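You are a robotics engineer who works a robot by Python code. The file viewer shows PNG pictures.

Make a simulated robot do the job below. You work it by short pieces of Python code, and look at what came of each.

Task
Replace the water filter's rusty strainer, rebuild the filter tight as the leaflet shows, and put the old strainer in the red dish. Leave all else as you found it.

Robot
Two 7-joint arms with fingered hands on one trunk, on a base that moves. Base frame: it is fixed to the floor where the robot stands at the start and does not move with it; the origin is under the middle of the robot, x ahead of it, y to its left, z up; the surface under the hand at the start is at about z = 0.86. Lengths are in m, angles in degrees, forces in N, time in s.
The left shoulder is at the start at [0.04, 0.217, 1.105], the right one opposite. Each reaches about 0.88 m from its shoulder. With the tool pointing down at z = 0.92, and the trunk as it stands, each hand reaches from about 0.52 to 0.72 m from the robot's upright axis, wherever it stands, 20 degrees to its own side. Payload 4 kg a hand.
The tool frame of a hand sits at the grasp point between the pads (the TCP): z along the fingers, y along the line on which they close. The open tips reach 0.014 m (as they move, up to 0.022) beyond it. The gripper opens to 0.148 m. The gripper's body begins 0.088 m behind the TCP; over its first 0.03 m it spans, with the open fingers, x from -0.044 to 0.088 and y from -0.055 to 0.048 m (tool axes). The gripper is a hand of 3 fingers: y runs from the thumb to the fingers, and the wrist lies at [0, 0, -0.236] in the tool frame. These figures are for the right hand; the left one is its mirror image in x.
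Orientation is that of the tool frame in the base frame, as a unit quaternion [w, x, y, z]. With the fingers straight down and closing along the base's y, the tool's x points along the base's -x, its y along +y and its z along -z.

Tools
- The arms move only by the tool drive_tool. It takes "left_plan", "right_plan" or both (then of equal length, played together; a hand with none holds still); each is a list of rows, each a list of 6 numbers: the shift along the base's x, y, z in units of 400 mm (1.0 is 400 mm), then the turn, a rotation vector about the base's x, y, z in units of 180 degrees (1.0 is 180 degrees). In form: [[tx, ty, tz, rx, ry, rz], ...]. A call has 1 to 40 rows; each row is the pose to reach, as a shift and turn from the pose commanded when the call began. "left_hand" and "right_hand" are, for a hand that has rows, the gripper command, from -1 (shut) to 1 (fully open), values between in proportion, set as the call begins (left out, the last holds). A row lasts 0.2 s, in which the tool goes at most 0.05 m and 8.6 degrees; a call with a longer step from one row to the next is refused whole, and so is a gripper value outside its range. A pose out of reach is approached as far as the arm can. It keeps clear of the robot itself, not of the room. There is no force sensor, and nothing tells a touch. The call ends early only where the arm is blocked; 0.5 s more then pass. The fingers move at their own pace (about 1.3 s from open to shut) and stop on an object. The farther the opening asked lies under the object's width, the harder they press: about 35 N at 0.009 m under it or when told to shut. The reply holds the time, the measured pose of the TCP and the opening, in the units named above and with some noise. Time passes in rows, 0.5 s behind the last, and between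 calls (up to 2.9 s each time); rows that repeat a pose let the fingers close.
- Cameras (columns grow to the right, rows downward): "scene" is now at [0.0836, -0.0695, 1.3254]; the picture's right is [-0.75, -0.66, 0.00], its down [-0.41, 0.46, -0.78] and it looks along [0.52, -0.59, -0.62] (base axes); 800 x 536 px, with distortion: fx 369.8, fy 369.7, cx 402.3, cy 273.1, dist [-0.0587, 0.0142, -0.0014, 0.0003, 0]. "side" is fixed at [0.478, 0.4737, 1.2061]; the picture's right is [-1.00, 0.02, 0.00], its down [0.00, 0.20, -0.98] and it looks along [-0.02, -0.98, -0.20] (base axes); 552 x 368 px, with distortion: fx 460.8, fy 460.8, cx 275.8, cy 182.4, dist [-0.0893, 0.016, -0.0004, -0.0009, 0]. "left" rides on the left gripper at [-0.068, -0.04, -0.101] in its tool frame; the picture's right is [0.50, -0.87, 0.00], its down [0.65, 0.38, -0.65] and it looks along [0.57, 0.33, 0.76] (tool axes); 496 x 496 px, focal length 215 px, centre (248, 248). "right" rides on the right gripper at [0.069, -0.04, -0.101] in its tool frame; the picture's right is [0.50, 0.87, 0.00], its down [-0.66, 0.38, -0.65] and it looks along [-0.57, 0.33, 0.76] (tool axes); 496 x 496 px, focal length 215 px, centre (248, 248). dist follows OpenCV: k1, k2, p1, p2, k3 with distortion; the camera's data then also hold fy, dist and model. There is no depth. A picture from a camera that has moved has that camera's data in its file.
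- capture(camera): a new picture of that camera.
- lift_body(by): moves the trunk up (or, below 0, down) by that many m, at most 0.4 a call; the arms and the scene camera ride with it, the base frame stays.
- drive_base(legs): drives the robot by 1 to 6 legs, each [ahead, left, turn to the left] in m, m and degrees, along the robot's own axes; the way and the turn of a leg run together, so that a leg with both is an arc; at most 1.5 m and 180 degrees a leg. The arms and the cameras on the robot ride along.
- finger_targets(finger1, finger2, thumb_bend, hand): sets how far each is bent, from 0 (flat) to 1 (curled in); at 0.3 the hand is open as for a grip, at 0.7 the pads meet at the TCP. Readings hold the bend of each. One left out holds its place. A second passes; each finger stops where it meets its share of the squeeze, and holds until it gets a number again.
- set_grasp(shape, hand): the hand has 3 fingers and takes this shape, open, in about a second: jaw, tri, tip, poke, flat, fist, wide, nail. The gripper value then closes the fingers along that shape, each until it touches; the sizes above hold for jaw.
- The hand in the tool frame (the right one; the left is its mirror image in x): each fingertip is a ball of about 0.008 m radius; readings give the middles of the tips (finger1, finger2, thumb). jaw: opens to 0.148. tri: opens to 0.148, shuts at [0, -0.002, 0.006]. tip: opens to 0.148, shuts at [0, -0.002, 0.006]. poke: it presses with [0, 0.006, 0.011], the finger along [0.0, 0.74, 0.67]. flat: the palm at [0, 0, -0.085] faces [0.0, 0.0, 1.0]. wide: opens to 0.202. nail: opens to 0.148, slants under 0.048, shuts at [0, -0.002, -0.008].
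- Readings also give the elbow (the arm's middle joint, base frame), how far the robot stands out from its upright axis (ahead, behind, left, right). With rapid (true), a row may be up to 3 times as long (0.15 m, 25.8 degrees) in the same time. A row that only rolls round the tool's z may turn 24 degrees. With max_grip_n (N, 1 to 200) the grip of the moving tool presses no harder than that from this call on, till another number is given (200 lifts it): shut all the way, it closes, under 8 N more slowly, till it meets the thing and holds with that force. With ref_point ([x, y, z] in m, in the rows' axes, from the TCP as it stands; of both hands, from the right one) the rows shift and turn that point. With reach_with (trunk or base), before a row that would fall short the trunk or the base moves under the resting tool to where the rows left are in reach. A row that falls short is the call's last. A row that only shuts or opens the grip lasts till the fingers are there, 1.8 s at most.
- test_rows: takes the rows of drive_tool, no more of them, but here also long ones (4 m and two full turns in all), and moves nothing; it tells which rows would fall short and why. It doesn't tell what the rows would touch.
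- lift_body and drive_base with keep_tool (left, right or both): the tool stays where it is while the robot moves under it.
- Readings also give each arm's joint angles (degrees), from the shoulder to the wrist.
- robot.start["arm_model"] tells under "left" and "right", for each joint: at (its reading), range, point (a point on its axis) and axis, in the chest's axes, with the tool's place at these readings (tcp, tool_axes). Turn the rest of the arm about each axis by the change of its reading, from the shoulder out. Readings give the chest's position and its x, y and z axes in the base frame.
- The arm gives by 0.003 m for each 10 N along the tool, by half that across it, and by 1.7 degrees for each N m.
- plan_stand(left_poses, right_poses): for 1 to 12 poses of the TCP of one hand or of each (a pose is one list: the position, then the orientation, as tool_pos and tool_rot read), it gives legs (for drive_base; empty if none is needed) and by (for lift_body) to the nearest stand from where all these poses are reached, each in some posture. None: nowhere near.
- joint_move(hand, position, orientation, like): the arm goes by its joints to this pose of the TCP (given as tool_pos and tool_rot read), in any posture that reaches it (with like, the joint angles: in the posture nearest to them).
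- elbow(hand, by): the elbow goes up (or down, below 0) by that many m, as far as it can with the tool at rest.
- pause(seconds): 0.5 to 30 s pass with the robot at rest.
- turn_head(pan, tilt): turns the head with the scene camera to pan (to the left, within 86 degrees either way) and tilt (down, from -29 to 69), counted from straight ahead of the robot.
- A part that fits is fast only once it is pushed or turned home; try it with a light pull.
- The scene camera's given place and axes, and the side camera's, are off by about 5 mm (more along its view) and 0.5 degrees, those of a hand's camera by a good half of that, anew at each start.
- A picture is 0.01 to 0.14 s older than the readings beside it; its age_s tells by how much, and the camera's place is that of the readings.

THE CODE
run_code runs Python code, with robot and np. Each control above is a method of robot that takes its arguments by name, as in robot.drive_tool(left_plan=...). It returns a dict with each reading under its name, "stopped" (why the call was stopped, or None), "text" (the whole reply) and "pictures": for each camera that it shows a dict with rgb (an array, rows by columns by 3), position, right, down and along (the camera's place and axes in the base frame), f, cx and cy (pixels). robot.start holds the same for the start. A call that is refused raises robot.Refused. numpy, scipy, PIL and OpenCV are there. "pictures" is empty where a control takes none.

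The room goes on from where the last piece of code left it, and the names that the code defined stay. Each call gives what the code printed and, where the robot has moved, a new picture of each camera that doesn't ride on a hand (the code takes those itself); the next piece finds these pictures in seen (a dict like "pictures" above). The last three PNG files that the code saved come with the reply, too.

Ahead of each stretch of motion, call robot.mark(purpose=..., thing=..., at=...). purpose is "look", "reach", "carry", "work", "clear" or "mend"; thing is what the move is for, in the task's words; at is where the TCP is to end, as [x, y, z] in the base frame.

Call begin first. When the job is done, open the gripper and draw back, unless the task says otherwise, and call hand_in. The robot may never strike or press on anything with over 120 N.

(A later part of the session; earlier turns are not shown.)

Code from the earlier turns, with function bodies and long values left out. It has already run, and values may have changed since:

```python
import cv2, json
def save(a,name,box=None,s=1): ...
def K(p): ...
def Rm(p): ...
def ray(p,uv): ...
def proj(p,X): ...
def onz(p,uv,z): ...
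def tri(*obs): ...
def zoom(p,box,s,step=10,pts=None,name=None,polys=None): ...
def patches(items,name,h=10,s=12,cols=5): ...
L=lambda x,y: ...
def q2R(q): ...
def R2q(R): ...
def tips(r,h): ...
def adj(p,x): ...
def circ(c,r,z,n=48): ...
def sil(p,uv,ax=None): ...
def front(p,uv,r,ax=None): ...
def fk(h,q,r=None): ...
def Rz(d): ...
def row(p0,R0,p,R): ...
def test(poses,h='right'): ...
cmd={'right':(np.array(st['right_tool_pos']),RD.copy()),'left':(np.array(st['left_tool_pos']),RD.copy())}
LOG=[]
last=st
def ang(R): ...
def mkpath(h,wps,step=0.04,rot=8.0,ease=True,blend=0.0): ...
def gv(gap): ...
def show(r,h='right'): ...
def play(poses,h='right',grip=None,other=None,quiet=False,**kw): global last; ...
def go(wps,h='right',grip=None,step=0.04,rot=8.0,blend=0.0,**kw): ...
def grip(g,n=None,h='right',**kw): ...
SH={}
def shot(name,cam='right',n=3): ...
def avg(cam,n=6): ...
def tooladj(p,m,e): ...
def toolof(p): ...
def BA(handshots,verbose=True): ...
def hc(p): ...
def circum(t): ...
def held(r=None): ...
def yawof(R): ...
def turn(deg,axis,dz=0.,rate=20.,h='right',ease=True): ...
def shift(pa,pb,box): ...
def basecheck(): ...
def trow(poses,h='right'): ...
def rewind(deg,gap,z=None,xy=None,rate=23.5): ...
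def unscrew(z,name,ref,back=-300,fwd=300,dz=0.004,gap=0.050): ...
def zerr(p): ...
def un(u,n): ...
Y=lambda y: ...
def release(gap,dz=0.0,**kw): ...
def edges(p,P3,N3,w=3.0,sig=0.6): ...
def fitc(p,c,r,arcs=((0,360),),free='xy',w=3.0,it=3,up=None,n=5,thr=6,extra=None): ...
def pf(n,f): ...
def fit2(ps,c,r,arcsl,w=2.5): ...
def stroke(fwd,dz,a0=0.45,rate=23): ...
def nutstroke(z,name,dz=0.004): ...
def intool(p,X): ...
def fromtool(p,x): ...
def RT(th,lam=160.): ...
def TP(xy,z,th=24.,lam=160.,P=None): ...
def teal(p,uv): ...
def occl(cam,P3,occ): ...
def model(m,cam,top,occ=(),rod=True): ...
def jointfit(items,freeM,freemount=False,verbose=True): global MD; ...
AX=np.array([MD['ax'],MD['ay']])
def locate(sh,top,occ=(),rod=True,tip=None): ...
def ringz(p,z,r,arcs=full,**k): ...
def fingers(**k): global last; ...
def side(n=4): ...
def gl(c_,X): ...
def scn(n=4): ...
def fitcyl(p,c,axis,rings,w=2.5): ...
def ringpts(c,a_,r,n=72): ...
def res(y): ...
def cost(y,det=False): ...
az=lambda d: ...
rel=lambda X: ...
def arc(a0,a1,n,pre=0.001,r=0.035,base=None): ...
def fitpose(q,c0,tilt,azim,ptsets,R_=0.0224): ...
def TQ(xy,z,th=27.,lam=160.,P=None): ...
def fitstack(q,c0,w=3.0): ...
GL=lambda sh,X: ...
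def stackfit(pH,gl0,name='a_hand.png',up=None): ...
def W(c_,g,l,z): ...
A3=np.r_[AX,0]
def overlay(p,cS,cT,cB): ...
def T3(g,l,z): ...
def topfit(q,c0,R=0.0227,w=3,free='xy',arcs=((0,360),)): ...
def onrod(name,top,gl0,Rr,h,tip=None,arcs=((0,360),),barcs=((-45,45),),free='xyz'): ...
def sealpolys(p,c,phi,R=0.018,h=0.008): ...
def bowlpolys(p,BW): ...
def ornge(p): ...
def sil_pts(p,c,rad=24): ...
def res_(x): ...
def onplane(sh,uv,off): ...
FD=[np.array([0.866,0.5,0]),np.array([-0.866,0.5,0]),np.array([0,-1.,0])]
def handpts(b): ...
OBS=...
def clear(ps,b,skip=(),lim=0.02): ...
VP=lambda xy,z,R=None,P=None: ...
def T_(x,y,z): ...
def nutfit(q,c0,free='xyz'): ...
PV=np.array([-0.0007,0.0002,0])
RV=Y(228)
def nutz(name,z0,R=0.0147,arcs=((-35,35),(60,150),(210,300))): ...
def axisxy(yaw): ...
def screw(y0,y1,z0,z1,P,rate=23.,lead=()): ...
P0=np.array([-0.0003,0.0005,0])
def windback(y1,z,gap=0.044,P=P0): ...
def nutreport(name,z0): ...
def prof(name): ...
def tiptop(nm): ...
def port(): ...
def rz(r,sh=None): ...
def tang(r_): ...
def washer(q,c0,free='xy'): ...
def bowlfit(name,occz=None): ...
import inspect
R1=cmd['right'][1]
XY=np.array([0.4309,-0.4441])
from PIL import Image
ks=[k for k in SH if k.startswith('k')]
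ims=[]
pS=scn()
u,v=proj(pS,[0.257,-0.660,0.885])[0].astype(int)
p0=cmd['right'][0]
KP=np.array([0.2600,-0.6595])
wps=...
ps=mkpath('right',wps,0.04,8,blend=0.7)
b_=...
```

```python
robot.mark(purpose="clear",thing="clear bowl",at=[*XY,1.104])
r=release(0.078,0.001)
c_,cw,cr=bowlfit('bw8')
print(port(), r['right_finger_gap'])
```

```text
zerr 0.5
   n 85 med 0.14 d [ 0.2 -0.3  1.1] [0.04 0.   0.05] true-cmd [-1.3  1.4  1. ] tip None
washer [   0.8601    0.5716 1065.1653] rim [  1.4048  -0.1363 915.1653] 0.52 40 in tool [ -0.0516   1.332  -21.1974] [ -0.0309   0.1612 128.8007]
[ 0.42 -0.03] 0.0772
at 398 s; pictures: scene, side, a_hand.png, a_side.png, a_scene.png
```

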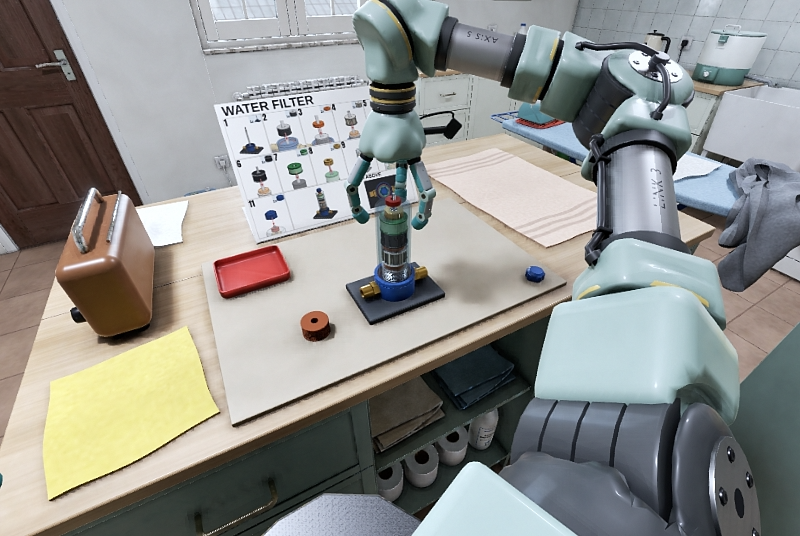

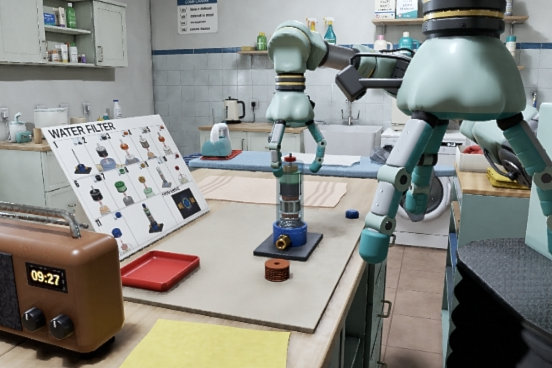

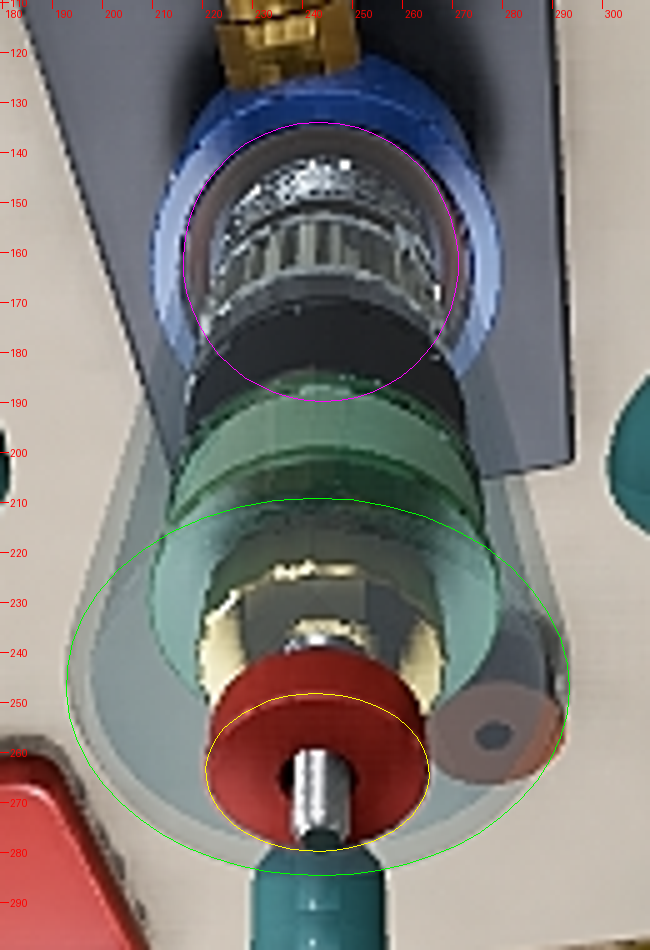

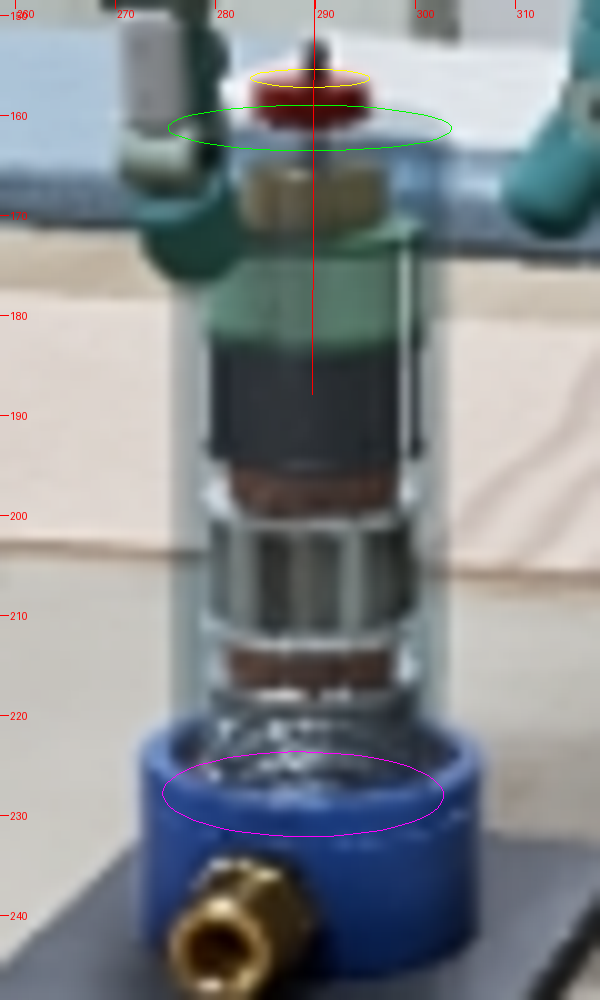

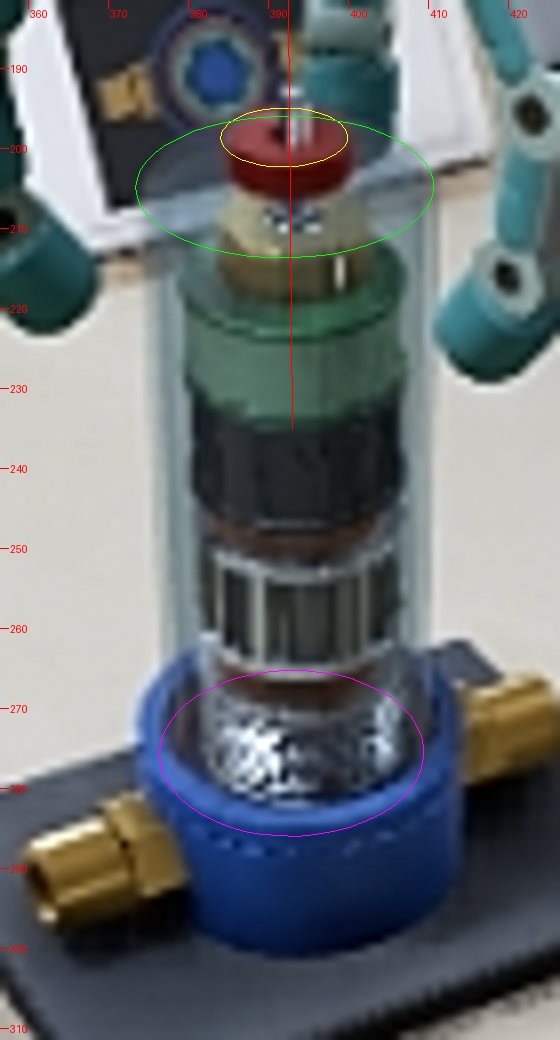

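```python
robot.mark(purpose="reach",thing="blue knob",at=[*KP,0.8865])
wps=[(np.array([*XY,1.106]),R1,0.03),(np.array([0.385,-0.505,1.10]),Y(48)),(np.array([0.29,-0.622,0.965]),Y(82)),(np.array([*KP,0.918]),Y(90),0.03)]
ps=mkpath('right',wps,0.04,8,blend=0.7); print(clear(ps,[0.485]*3))
r=play(ps)
pH=shot('kn1'); pS=scn(); pD=side()
q=hc(pH); u,v=proj(q,[0.257,-0.660,0.885])[0].astype(int)
zoom(q,(u-50,v-50,u+50,v+50),9,name='a_hand.png',polys=[(proj(q,circ(np.array([0.257,-0.660,0]),0.0105,0.891)),(255,255,0)),(proj(q,circ(np.array([0.257,-0.660,0]),0.0165,0.874)),(255,0,255))])
u,v=proj(pD,[*AX,1.0])[0].astype(int)
a=[np.array(Image.fromarray(np.clip(x['rgb'][v-50:v+65,u-30:u+30],0,255).astype(np.uint8)).resize((480,920),Image.BICUBIC)) for x in (robot.start['pictures']['side'],pD)]
Image.fromarray(np.hstack(a)).save('a_side.png')
```

```text
{'rod': (np.float64(17.2), 4, 'f2'), 'stack': (np.float64(16.2), 0, 'f1'), 'bowl': (np.float64(6.2), 0, 'f1')}
t=402.2 stop=None p=[ 0.2597 -0.6612  0.9177] err_mm=[-0.3 -1.7 -0.3] rerr=[ 0.08 -0.08 -0.24] gap=0.0779 bend=[0.49, 0.49, 0.49]
  tips=[[0.0417, 0.0232, 0.0054], [-0.0409, 0.0242, 0.0062], [0.0002, -0.047, 0.0062]] q=[-48.0, 76.9, 69.8, 91.7, -155.5, 143.8, -68.0] chest=[0.0035, -0.0018, 1.1051]
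at 402 s; pictures: scene, side, a_hand.png, a_side.png
```

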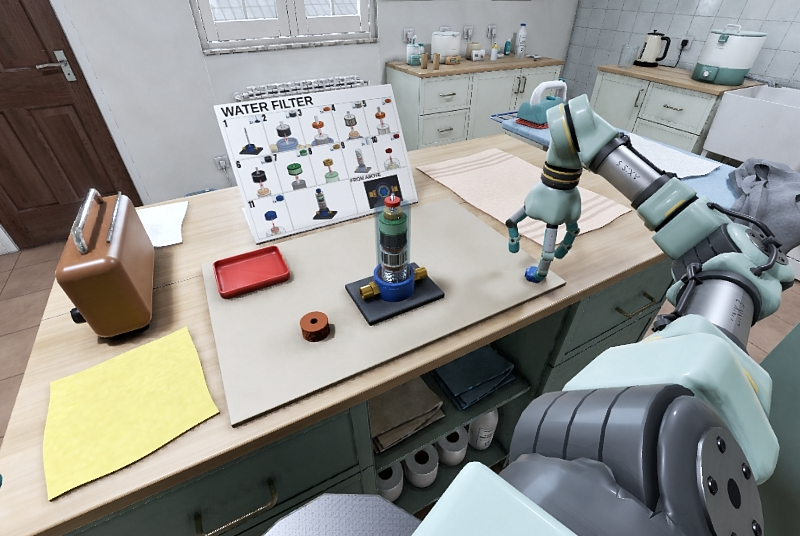

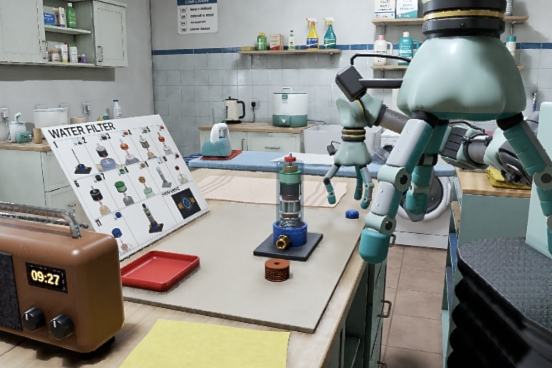

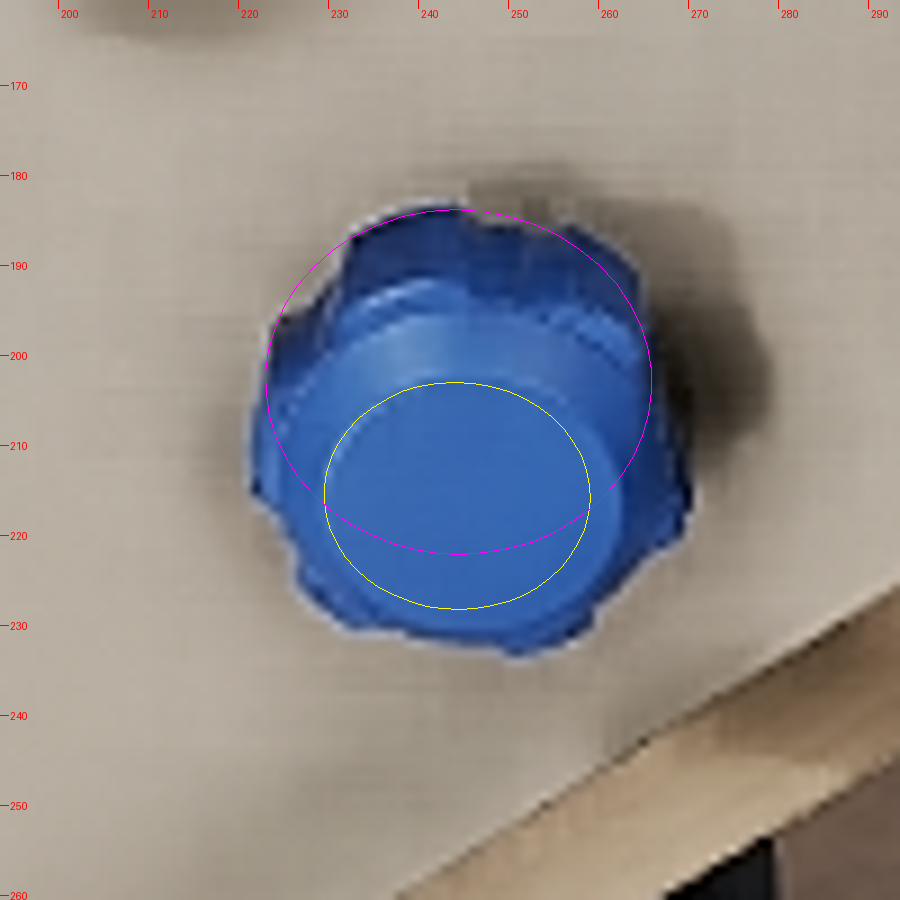

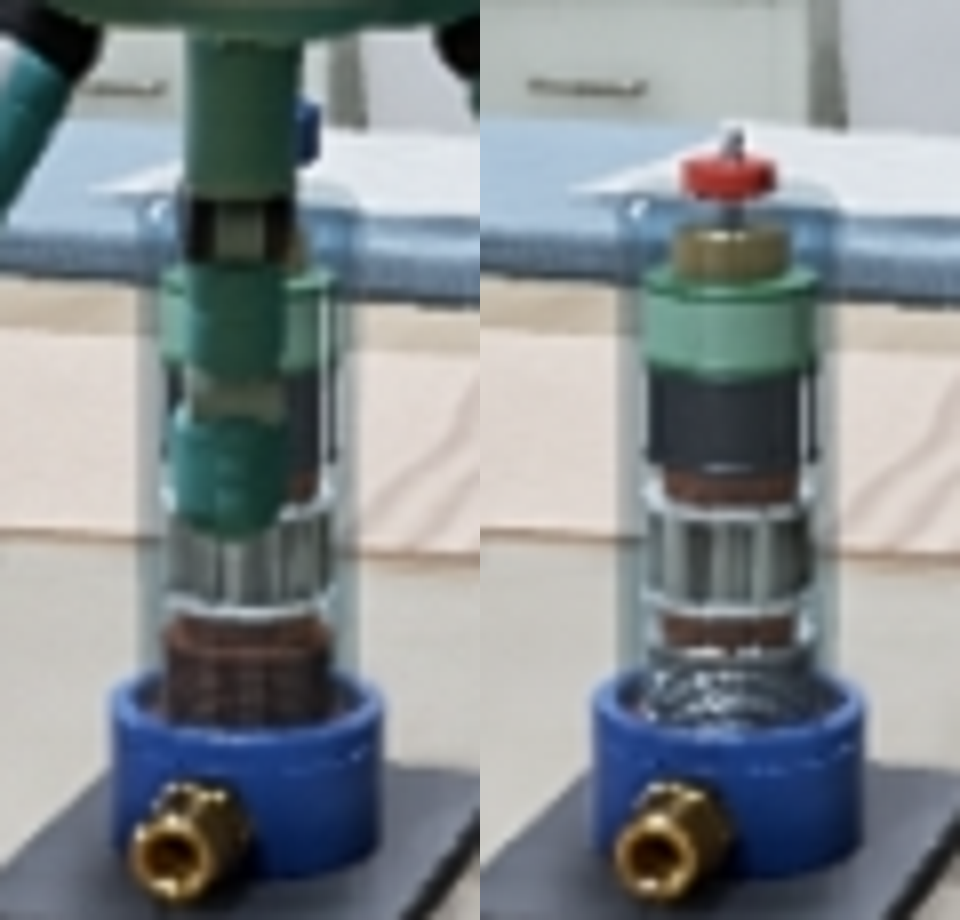

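```python
def unroll(q,c,z,r0=0.008,r1=0.020):
    th=np.radians(np.arange(0,360,1.0)); rr=np.linspace(r0,r1,49)
    P=np.array([[c[0]+r*np.cos(t),c[1]+r*np.sin(t),z] for r in rr for t in th]); uv=proj(q,P).astype(np.float32).reshape(len(rr),len(th),2)
    return cv2.remap(q['rgb'].astype(np.float32),uv[...,0],uv[...,1],cv2.INTER_CUBIC)
# reference: seated knob (k2, open hand)
q2=locate(SH['k2'],1.05,rod=False) if False else hc(SH['k2'])
f=fitc(q2,[*AX,1.083],0.0108,free='xyr',w=4); print('k2',f['c'],f['r'],f['med'],q2['R'].T@(f['c']-q2['t'])*1000 if 'R' in q2 else '')
zoom(q2,(195,190,295,290),9,name='a_k2.png',polys=[(f['poly'],(255,255,0))])
f1=fitc(q,[0.2565,-0.659,0.891],f['r'],free='xy',w=3); print('now',f1['c'],f1['r'],f1['med'],f1['n'],q['R'].T@(f1['c']-q['t'])*1000 if 'R' in q else '')
zoom(q,(195,160,295,260),9,name='a_hand.png',polys=[(f1['poly'],(255,255,0)),(proj(q,circ(f1['c'],0.0165,0.874)),(255,0,255)),(proj(q,circ(f1['c'],0.0165,0.886)),(0,255,0))])
im=unroll(q,f1['c'],0.886); Image.fromarray(np.clip(im,0,255).astype(np.uint8)).resize((1440,392),Image.BICUBIC).save('a_un.png')
print(q['t'],cmd['right'][0],[np.degrees(np.arctan2(*(Y(90)@d)[1::-1])) for d in FD])
```

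```text
k2 [ 0.4289 -0.4434  1.083 ] 0.01209238224336705 0.218746708521704 
now [ 0.2556 -0.6595  0.891 ] 0.01209238224336705 0.2451524902988224 72 
Traceback (most recent call last):
  File "code163", line 12, in <module>
    print(q['t'],cmd['right'][0],[np.degrees(np.arctan2(*(Y(90)@d)[1::-1])) for d in FD])
          ~^^^^^
KeyError: 't'
at 402 s; pictures: a_k2.png, a_hand.png, a_un.png
```

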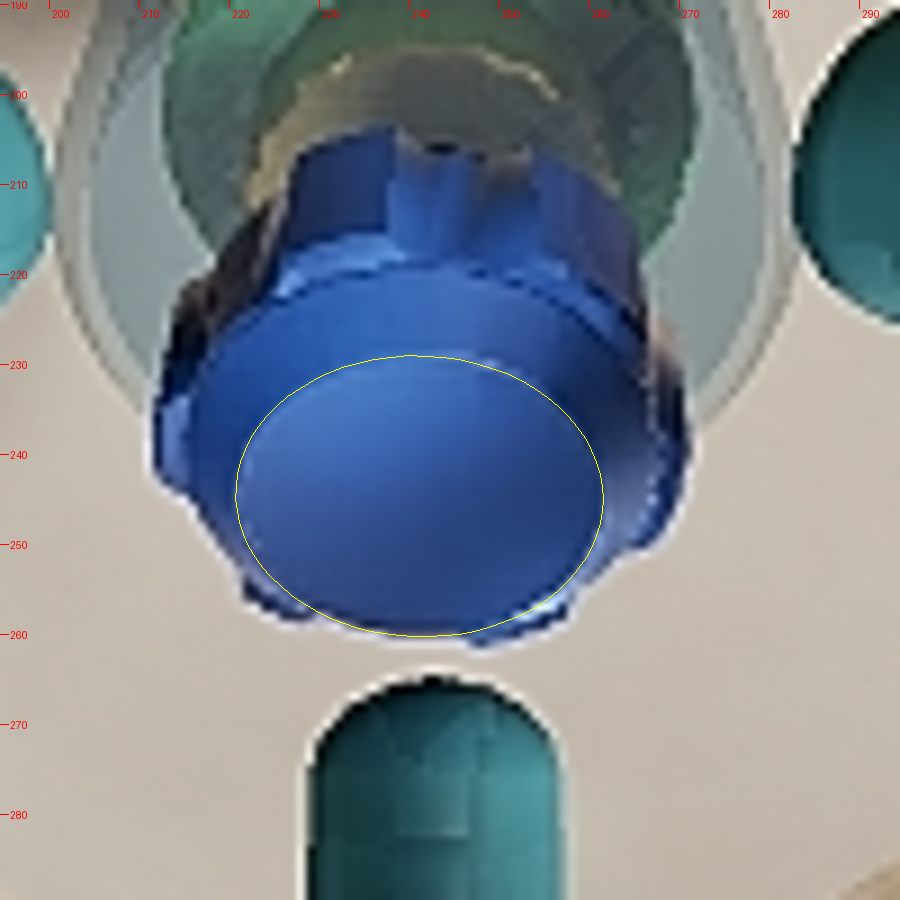

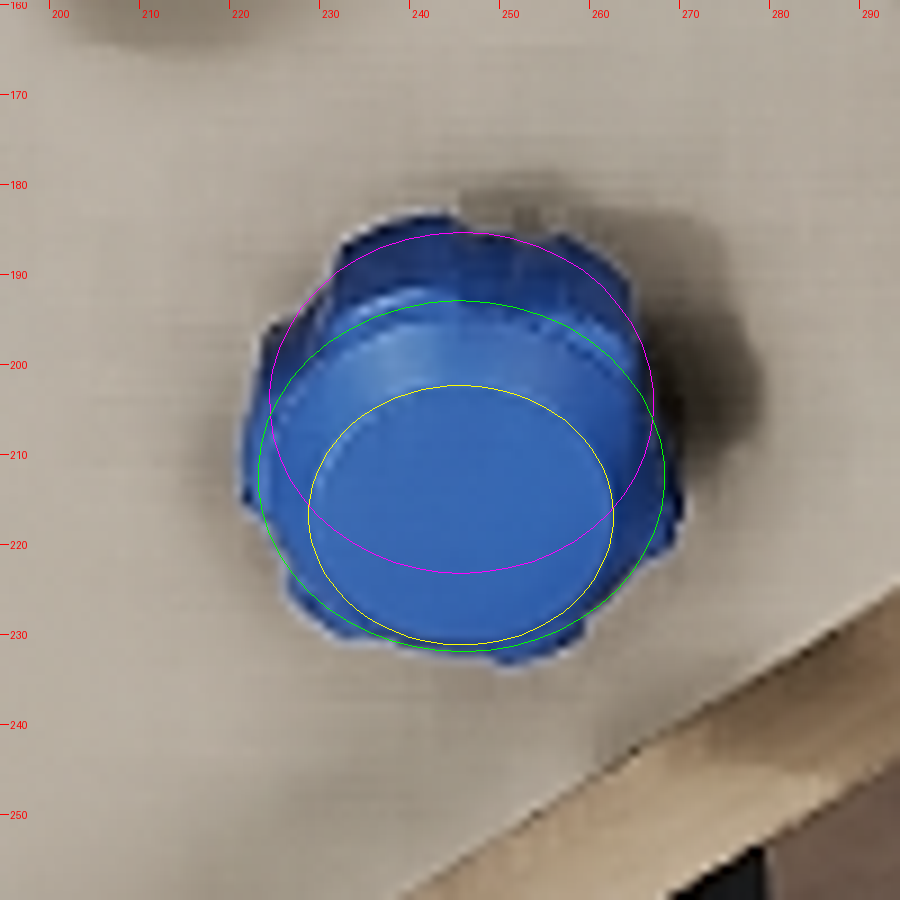

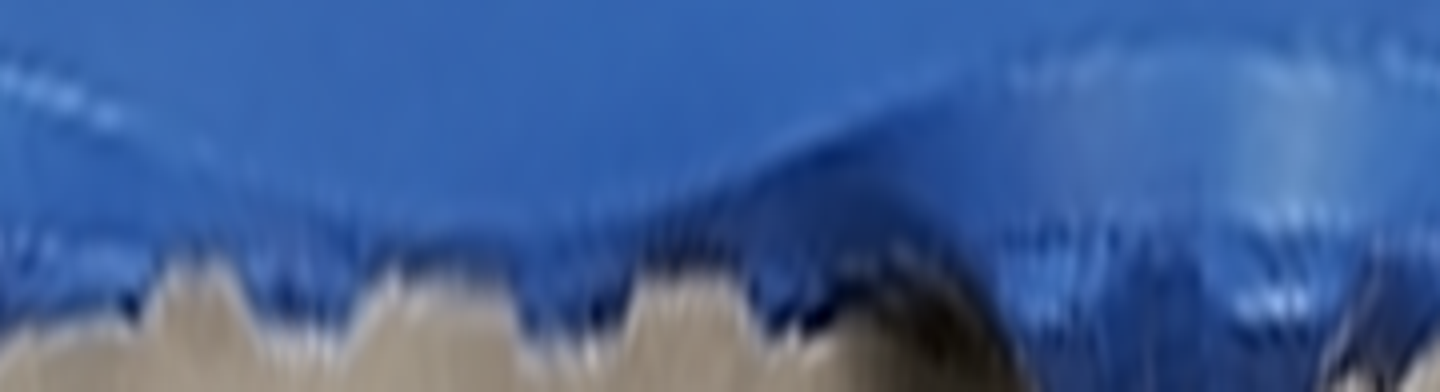

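```python
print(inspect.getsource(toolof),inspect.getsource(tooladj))
t_,R_=toolof(pH); print(t_,cmd['right'][0],(f1['c']-t_)*1000)
# more pictures to average the pose noise
ds=[]
for i in range(3):
    p_=shot('kn1b'); q_=hc(p_); f_=fitc(q_,f1['c'],0.0121,free='xy',w=2); t_,R_=toolof(p_); ds.append(f_['c']-t_); print(t_,f_['c'],ds[-1]*1000)
for k in ['k3','k4','k8','k11','k12','kp','kp2']:
    q_=hc(SH[k]); t_,R_=toolof(SH[k]); f_=fitc(q_,t_+R_@[0,0,-0.005],0.0121,free='xyz',w=3,arcs=((0,360),)); print(k,R_.T@(f_['c']-t_)*1000,round(f_['med'],2),f_['n'],f_['c'][2])
```

```text
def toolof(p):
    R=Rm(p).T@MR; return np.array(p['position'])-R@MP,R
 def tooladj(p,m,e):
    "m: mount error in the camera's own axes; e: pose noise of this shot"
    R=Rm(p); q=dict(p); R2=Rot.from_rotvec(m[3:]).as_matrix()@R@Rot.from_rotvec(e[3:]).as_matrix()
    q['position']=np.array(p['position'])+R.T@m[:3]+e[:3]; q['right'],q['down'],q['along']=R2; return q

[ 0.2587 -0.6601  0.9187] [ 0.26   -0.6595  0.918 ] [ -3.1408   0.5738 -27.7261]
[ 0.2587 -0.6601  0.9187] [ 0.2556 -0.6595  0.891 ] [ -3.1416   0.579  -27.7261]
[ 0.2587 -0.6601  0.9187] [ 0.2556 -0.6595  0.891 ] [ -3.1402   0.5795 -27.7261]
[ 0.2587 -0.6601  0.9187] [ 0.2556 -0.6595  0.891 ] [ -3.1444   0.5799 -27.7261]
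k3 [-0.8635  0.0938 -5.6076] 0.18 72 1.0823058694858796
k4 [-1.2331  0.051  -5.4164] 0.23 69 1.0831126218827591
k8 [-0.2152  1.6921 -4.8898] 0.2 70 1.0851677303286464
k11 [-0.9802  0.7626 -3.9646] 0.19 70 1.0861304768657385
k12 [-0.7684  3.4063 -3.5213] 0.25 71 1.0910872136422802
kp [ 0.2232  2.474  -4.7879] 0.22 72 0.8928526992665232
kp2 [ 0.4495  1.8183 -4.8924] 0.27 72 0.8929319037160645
at 402 s; pictures: none, as the robot has not moved
```

```python
KP=np.array([0.2581,-0.6605])
robot.mark(purpose="reach",thing="blue knob",at=[*KP,0.8865])
r=go([(np.array([*KP,0.897]),Y(80),0.012),(np.array([*KP,0.8868]),Y(80),0.006)],grip=gv(0.048))
def knobfit(name,show=True):
    p_=shot(name); q_=hc(p_); t_,R_=toolof(p_)
    f_=fitc(q_,t_+R_@[0,0.0005,-0.005],0.0121,free='xyz',w=3)
    d=R_.T@(f_['c']-t_)*1000
    print(name,'top in tool',d,round(f_['med'],2),f_['n'],'zerr',round(zerr(p_),1))
    if show: zoom(q_,(190,180,300,290),8,name='a_hand.png',polys=[(f_['poly'],(255,255,0)),(proj(q_,circ(f_['c'],0.018,f_['c'][2]-0.018)),(255,0,255))])
    return q_,f_,d
q_,f_,d=knobfit('kn2')
```

```text
t=403.8 stop=None p=[ 0.2563 -0.661   0.8874] err_mm=[-1.8 -0.5  0.6] rerr=[0.18 0.15 0.02] gap=0.0482 bend=[0.57, 0.57, 0.57]
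  tips=[[0.0281, 0.0162, 0.0054], [-0.0284, 0.0158, 0.007], [0.0002, -0.0308, 0.006]] q=[-45.8, 74.7, 64.3, 92.7, -152.3, 137.4, -53.7] chest=[0.0024, -0.0016, 1.1049]
kn2 top in tool [ 0.0583 -0.6967 -3.1198] 0.24 72 zerr 1.6
at 404 s; pictures: scene, side, a_hand.png
```

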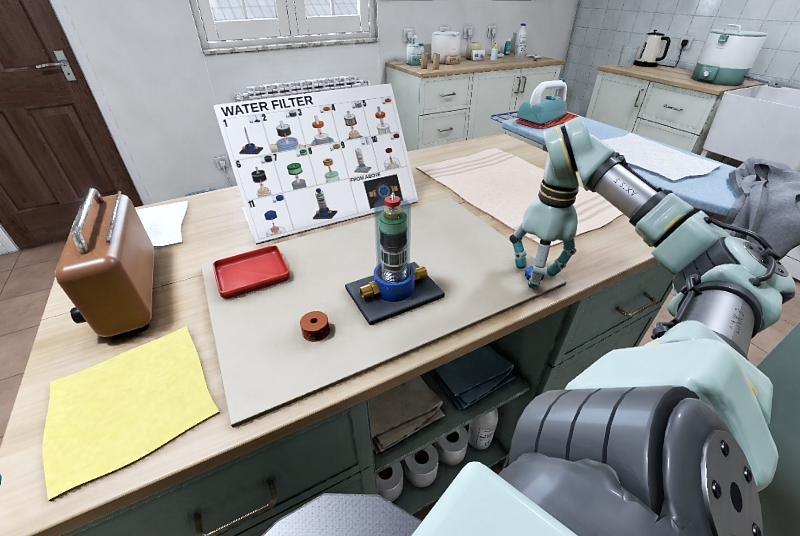

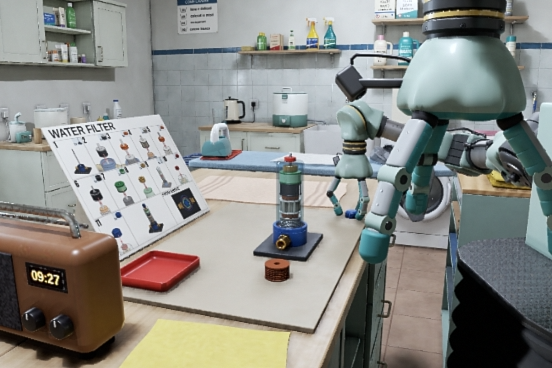

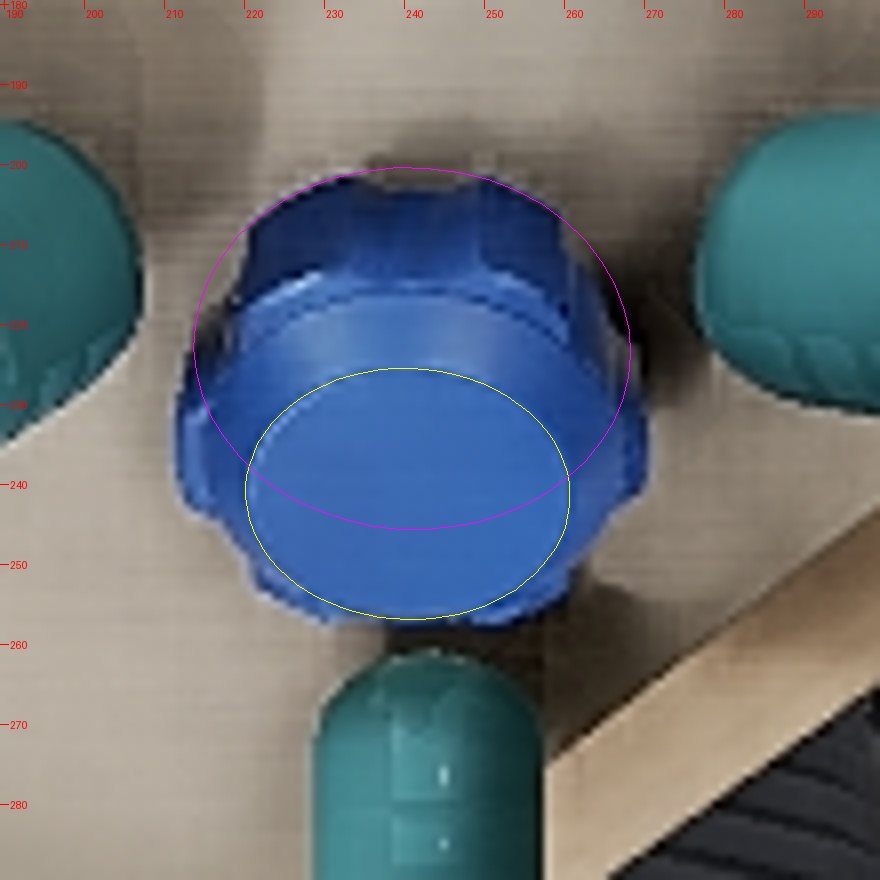

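```python
KP=np.array([0.2587,-0.6605])
r=play([(np.array([*KP,0.8857]),Y(80))]*1,grip=-1,max_grip_n=20)
q_,f_,d=knobfit('kn3')
p0=cmd['right'][0]
AXC=axisxy(228)
wps=[(p0+[0.001,0.002,0.016],Y(82),0.015),(np.array([0.335,-0.585,0.975]),Y(135)),(np.array([0.372,-0.520,1.10]),Y(185)),(np.array([0.400,-0.482,1.115]),Y(205)),(np.array([*AXC,1.106]),Y(228),0.02)]
ps=mkpath('right',wps,0.04,8.3,blend=0.8); print(len(ps),trow(ps)); print(clear(ps,[0.63]*3,skip=('knob',),lim=0.04))
```

```text
t=404.6 stop=None p=[ 0.2562 -0.6604  0.8858] err_mm=[-2.5  0.1  0.1] rerr=[0.18 0.15 0.18] gap=0.0337 bend=[0.6, 0.61, 0.61]
  tips=[[0.0232, 0.0129, 0.0057], [-0.0219, 0.013, 0.0061], [0.0001, -0.0232, 0.0059]] q=[-45.5, 74.6, 63.7, 92.6, -152.0, 136.9, -53.4] chest=[0.0024, -0.0016, 1.1049]
kn3 top in tool [-0.1575  0.8737 -5.2682] 0.34 72 zerr 0.0
21 every row is in reach
right fingertips at the last pose, as now bent (base frame): [[0.454, -0.435, 1.1], [0.423, -0.468, 1.1], [0.412, -0.428, 1.1]]
{'rod': (np.float64(23.2), 20, 'th'), 'bowl': (np.float64(35.5), 20, 'f1'), 'washer': (np.float64(28.9), 20, 'th'), 'mat': (np.float64(4.0), 0, 'f1')}
at 405 s; pictures: scene, side, a_hand.png
```

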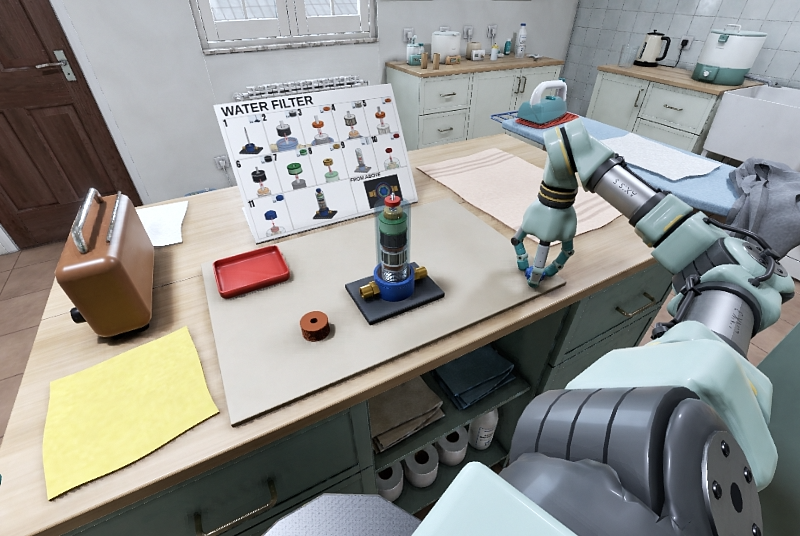

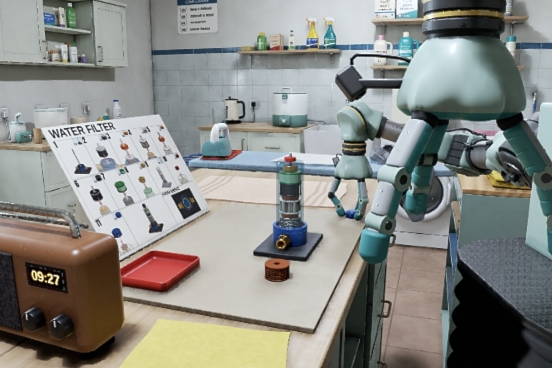

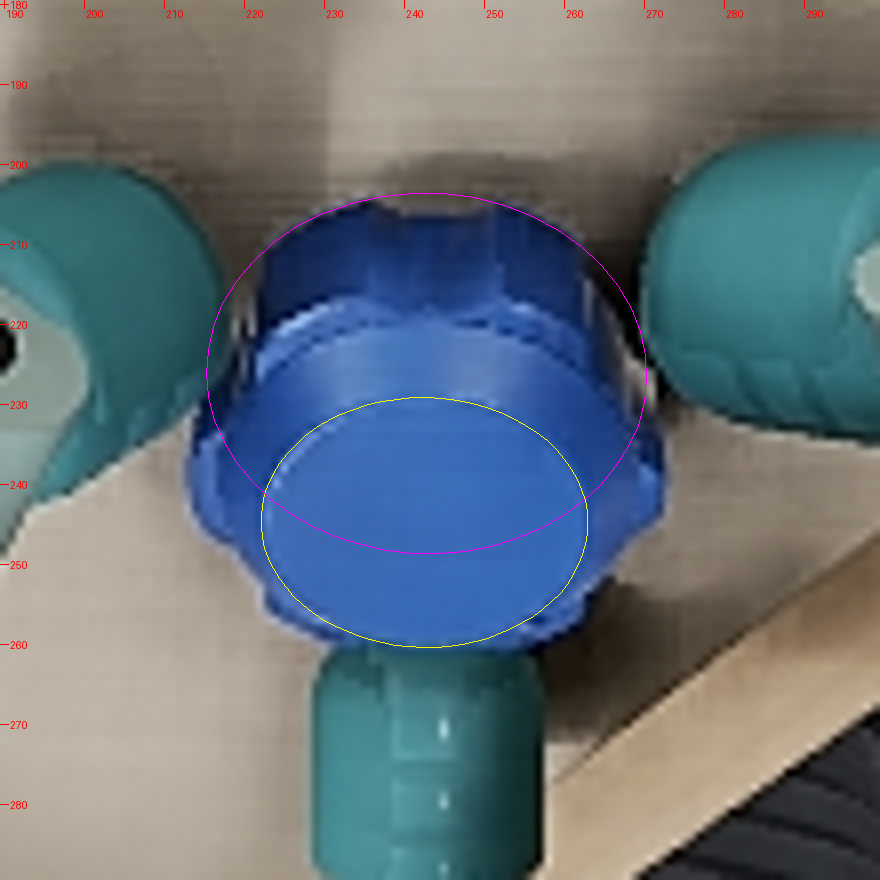

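```python
q_,f_,d=knobfit('kn3')
r_=robot.capture(camera='right'); print(r_['right_finger_gap'] if 'right_finger_gap' in r_ else r_.keys(), r_.get('right_fingertips'), r_.get('t'))
```

```text
kn3 top in tool [-0.1557  0.8764 -5.2729] 0.34 72 zerr 0.0
dict_keys(['stopped', 'text', 'taken', 'pictures']) None None
at 405 s; pictures: a_hand.png
```

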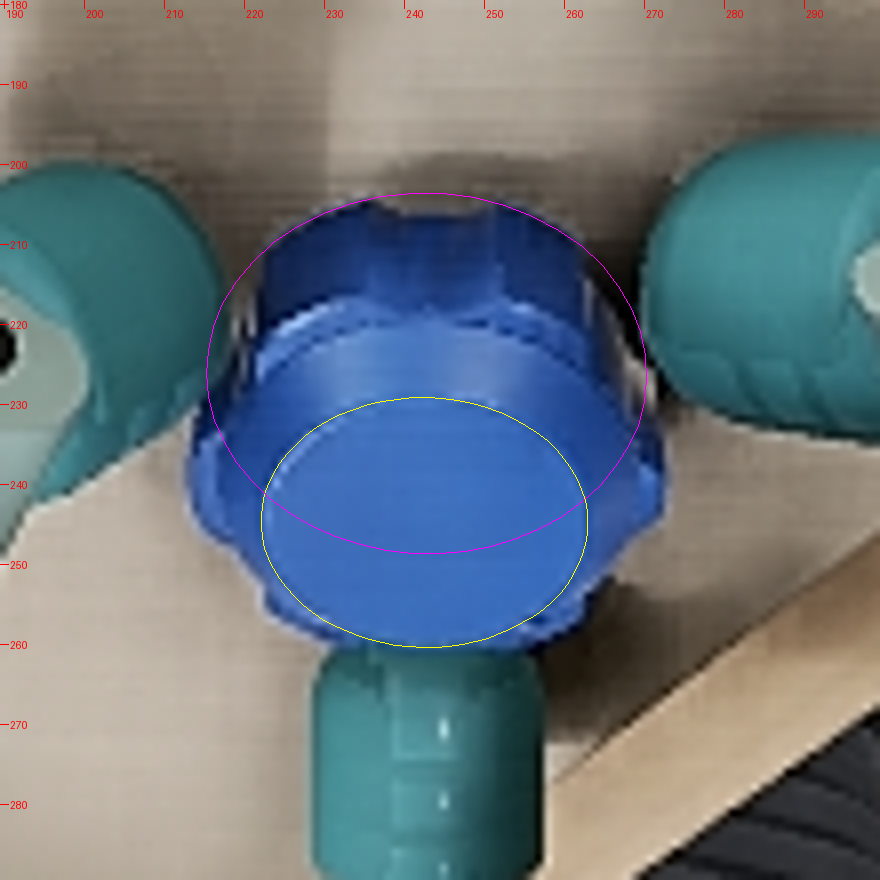

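```python
r=grip(-1,20)
q_,f_,d=knobfit('kn3')
```

```text
t=405.4 stop=None p=[ 0.2562 -0.6604  0.8859] err_mm=[-2.5  0.1  0.2] rerr=[0.18 0.15 0.18] gap=0.032 bend=[0.62, 0.62, 0.62]
  tips=[[0.0207, 0.0121, 0.0056], [-0.0197, 0.0109, 0.0055], [0.0, -0.0207, 0.0045]] q=[-45.5, 74.6, 63.8, 92.6, -152.1, 136.9, -53.4] chest=[0.0024, -0.0016, 1.1049]
kn3 top in tool [ 0.4943  1.1505 -6.4409] 0.29 70 zerr 0.1
at 405 s; pictures: scene, side, a_hand.png
```

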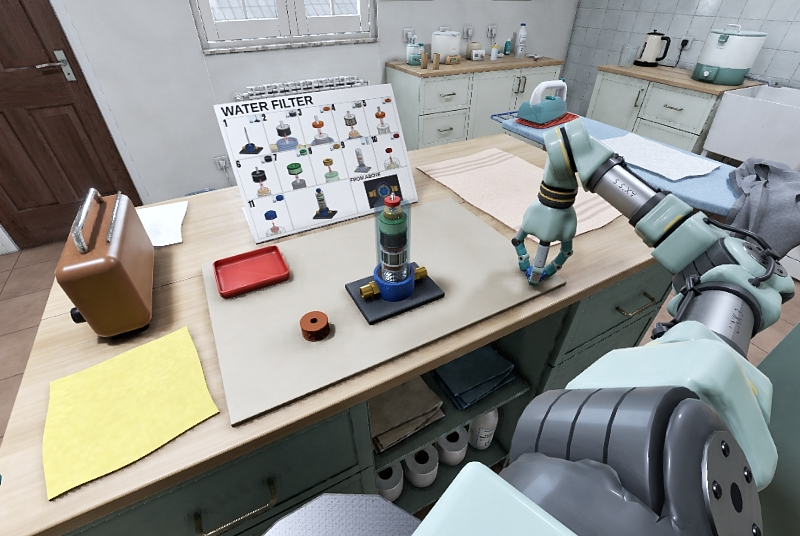

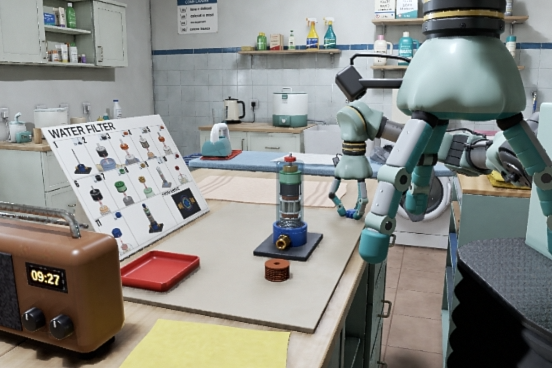

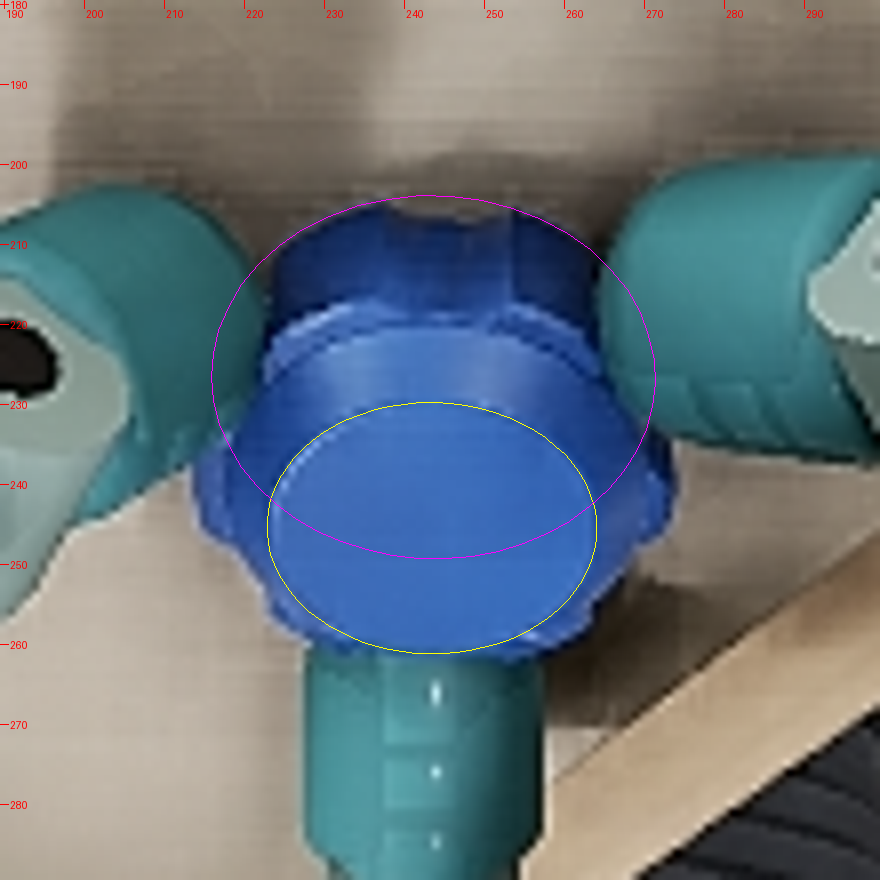

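```python
robot.mark(purpose="carry",thing="blue knob",at=[*AXC,1.087])
p0=cmd['right'][0]
XY=np.array([0.4305,-0.4428])
wps=[(p0+[0.001,0.002,0.016],Y(82),0.015),(np.array([0.335,-0.585,0.975]),Y(135)),(np.array([0.372,-0.520,1.10]),Y(185)),(np.array([0.400,-0.482,1.115]),Y(205)),(np.array([*XY,1.108]),Y(226),0.02),(np.array([*XY,1.095]),Y(228),0.012)]
ps=mkpath('right',wps,0.04,8.3,blend=0.8); print(len(ps),trow(ps)); print(clear(ps,[0.63]*3,skip=('knob',),lim=0.04))
r=play(ps)
def knobrod(name,tip=None,z_top=-0.0056):
    pH=shot(name); pD=side(); pS=scn(); z=pH['cmd'][0][2]; print('zerr',round(zerr(pH),1))
    c_=locate(pH,1.05,occ=[(AX,0.02,z-0.014,z+0.008)],rod=False)
    f=fitc(c_,c_['t']+c_['R']@np.array([0,0.0005,z_top]),0.0121,free='xy',w=3)
    f2=fitc(c_,f['c'],0.0121,free='xyz',w=2)
    fb=fitc(c_,f['c']-[0,0,0.0175],0.018,arcs=((-42,-14),(16,42)),free='xy',w=2.5,n=3)
    print('top',(f['c']-A3)*1000,round(f['med'],2),'free z',(f2['c']-A3)*1000,'bottom',(fb['c']-A3)*1000,round(fb['med'],2),'in tool',c_['R'].T@(f['c']-c_['t'])*1000)
    cT=f['c']
    ov=lambda p:[(proj(p,circ(cT,0.0121,cT[2])),(255,255,0)),(proj(p,circ(cT,0.018,cT[2]-0.0175)),(255,0,255)),(proj(p,circ(A3,0.012,1.066)),(0,255,0)),(proj(p,[[*AX,1.0],[*AX,1.0743]]),(255,0,0))]
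    for p,nm,hw,s in((c_,'a_hand.png',65,7),(pD,'a_side.png',22,20),(pS,'a_scene.png',26,17)):
        u,v=proj(p,cT-[0,0,0.018])[0].astype(int); zoom(p,(u-hw,v-hw,u+hw,v+hw),s,name=nm,polys=ov(p))
    return c_,cT,fb['c']
c_,cT,cB=knobrod('kn4')
```

```text
22 every row is in reach
right fingertips at the last pose, as now bent (base frame): [[0.452, -0.435, 1.09], [0.424, -0.465, 1.09], [0.413, -0.429, 1.09]]
{'rod': (np.float64(14.3), 21, 'th'), 'bowl': (np.float64(24.5), 21, 'f1'), 'washer': (np.float64(18.4), 21, 'th'), 'mat': (np.float64(3.9), 0, 'f1')}
t=410.4 stop=None p=[ 0.4299 -0.4438  1.0956] err_mm=[-0.6 -1.   0.6] rerr=[ 0.09 -0.21 -0.35] gap=0.0316 bend=[0.62, 0.62, 0.62]
  tips=[[0.0207, 0.0121, 0.0056], [-0.0189, 0.0111, 0.0051], [0.0, -0.0207, 0.0045]] q=[-34.1, 119.3, 51.9, 89.8, -111.5, 128.5, -160.7] chest=[0.0034, -0.0011, 1.1051]
zerr 0.8
   n 79 med 0.19 d [-0.5  0.2  0.1] [ 0.02  0.06 -0.04] true-cmd [-1.6 -0.9  1.1] tip None
top [   2.3127   -2.9473 1101.723 ] 0.26 free z [   2.6108   -2.1701 1102.7303] bottom [   2.2045   -2.3484 1084.223 ] 0.12 in tool [ 0.0246  2.0627 -5.5994]
at 410 s; pictures: scene, side, a_hand.png, a_side.png, a_scene.png
```

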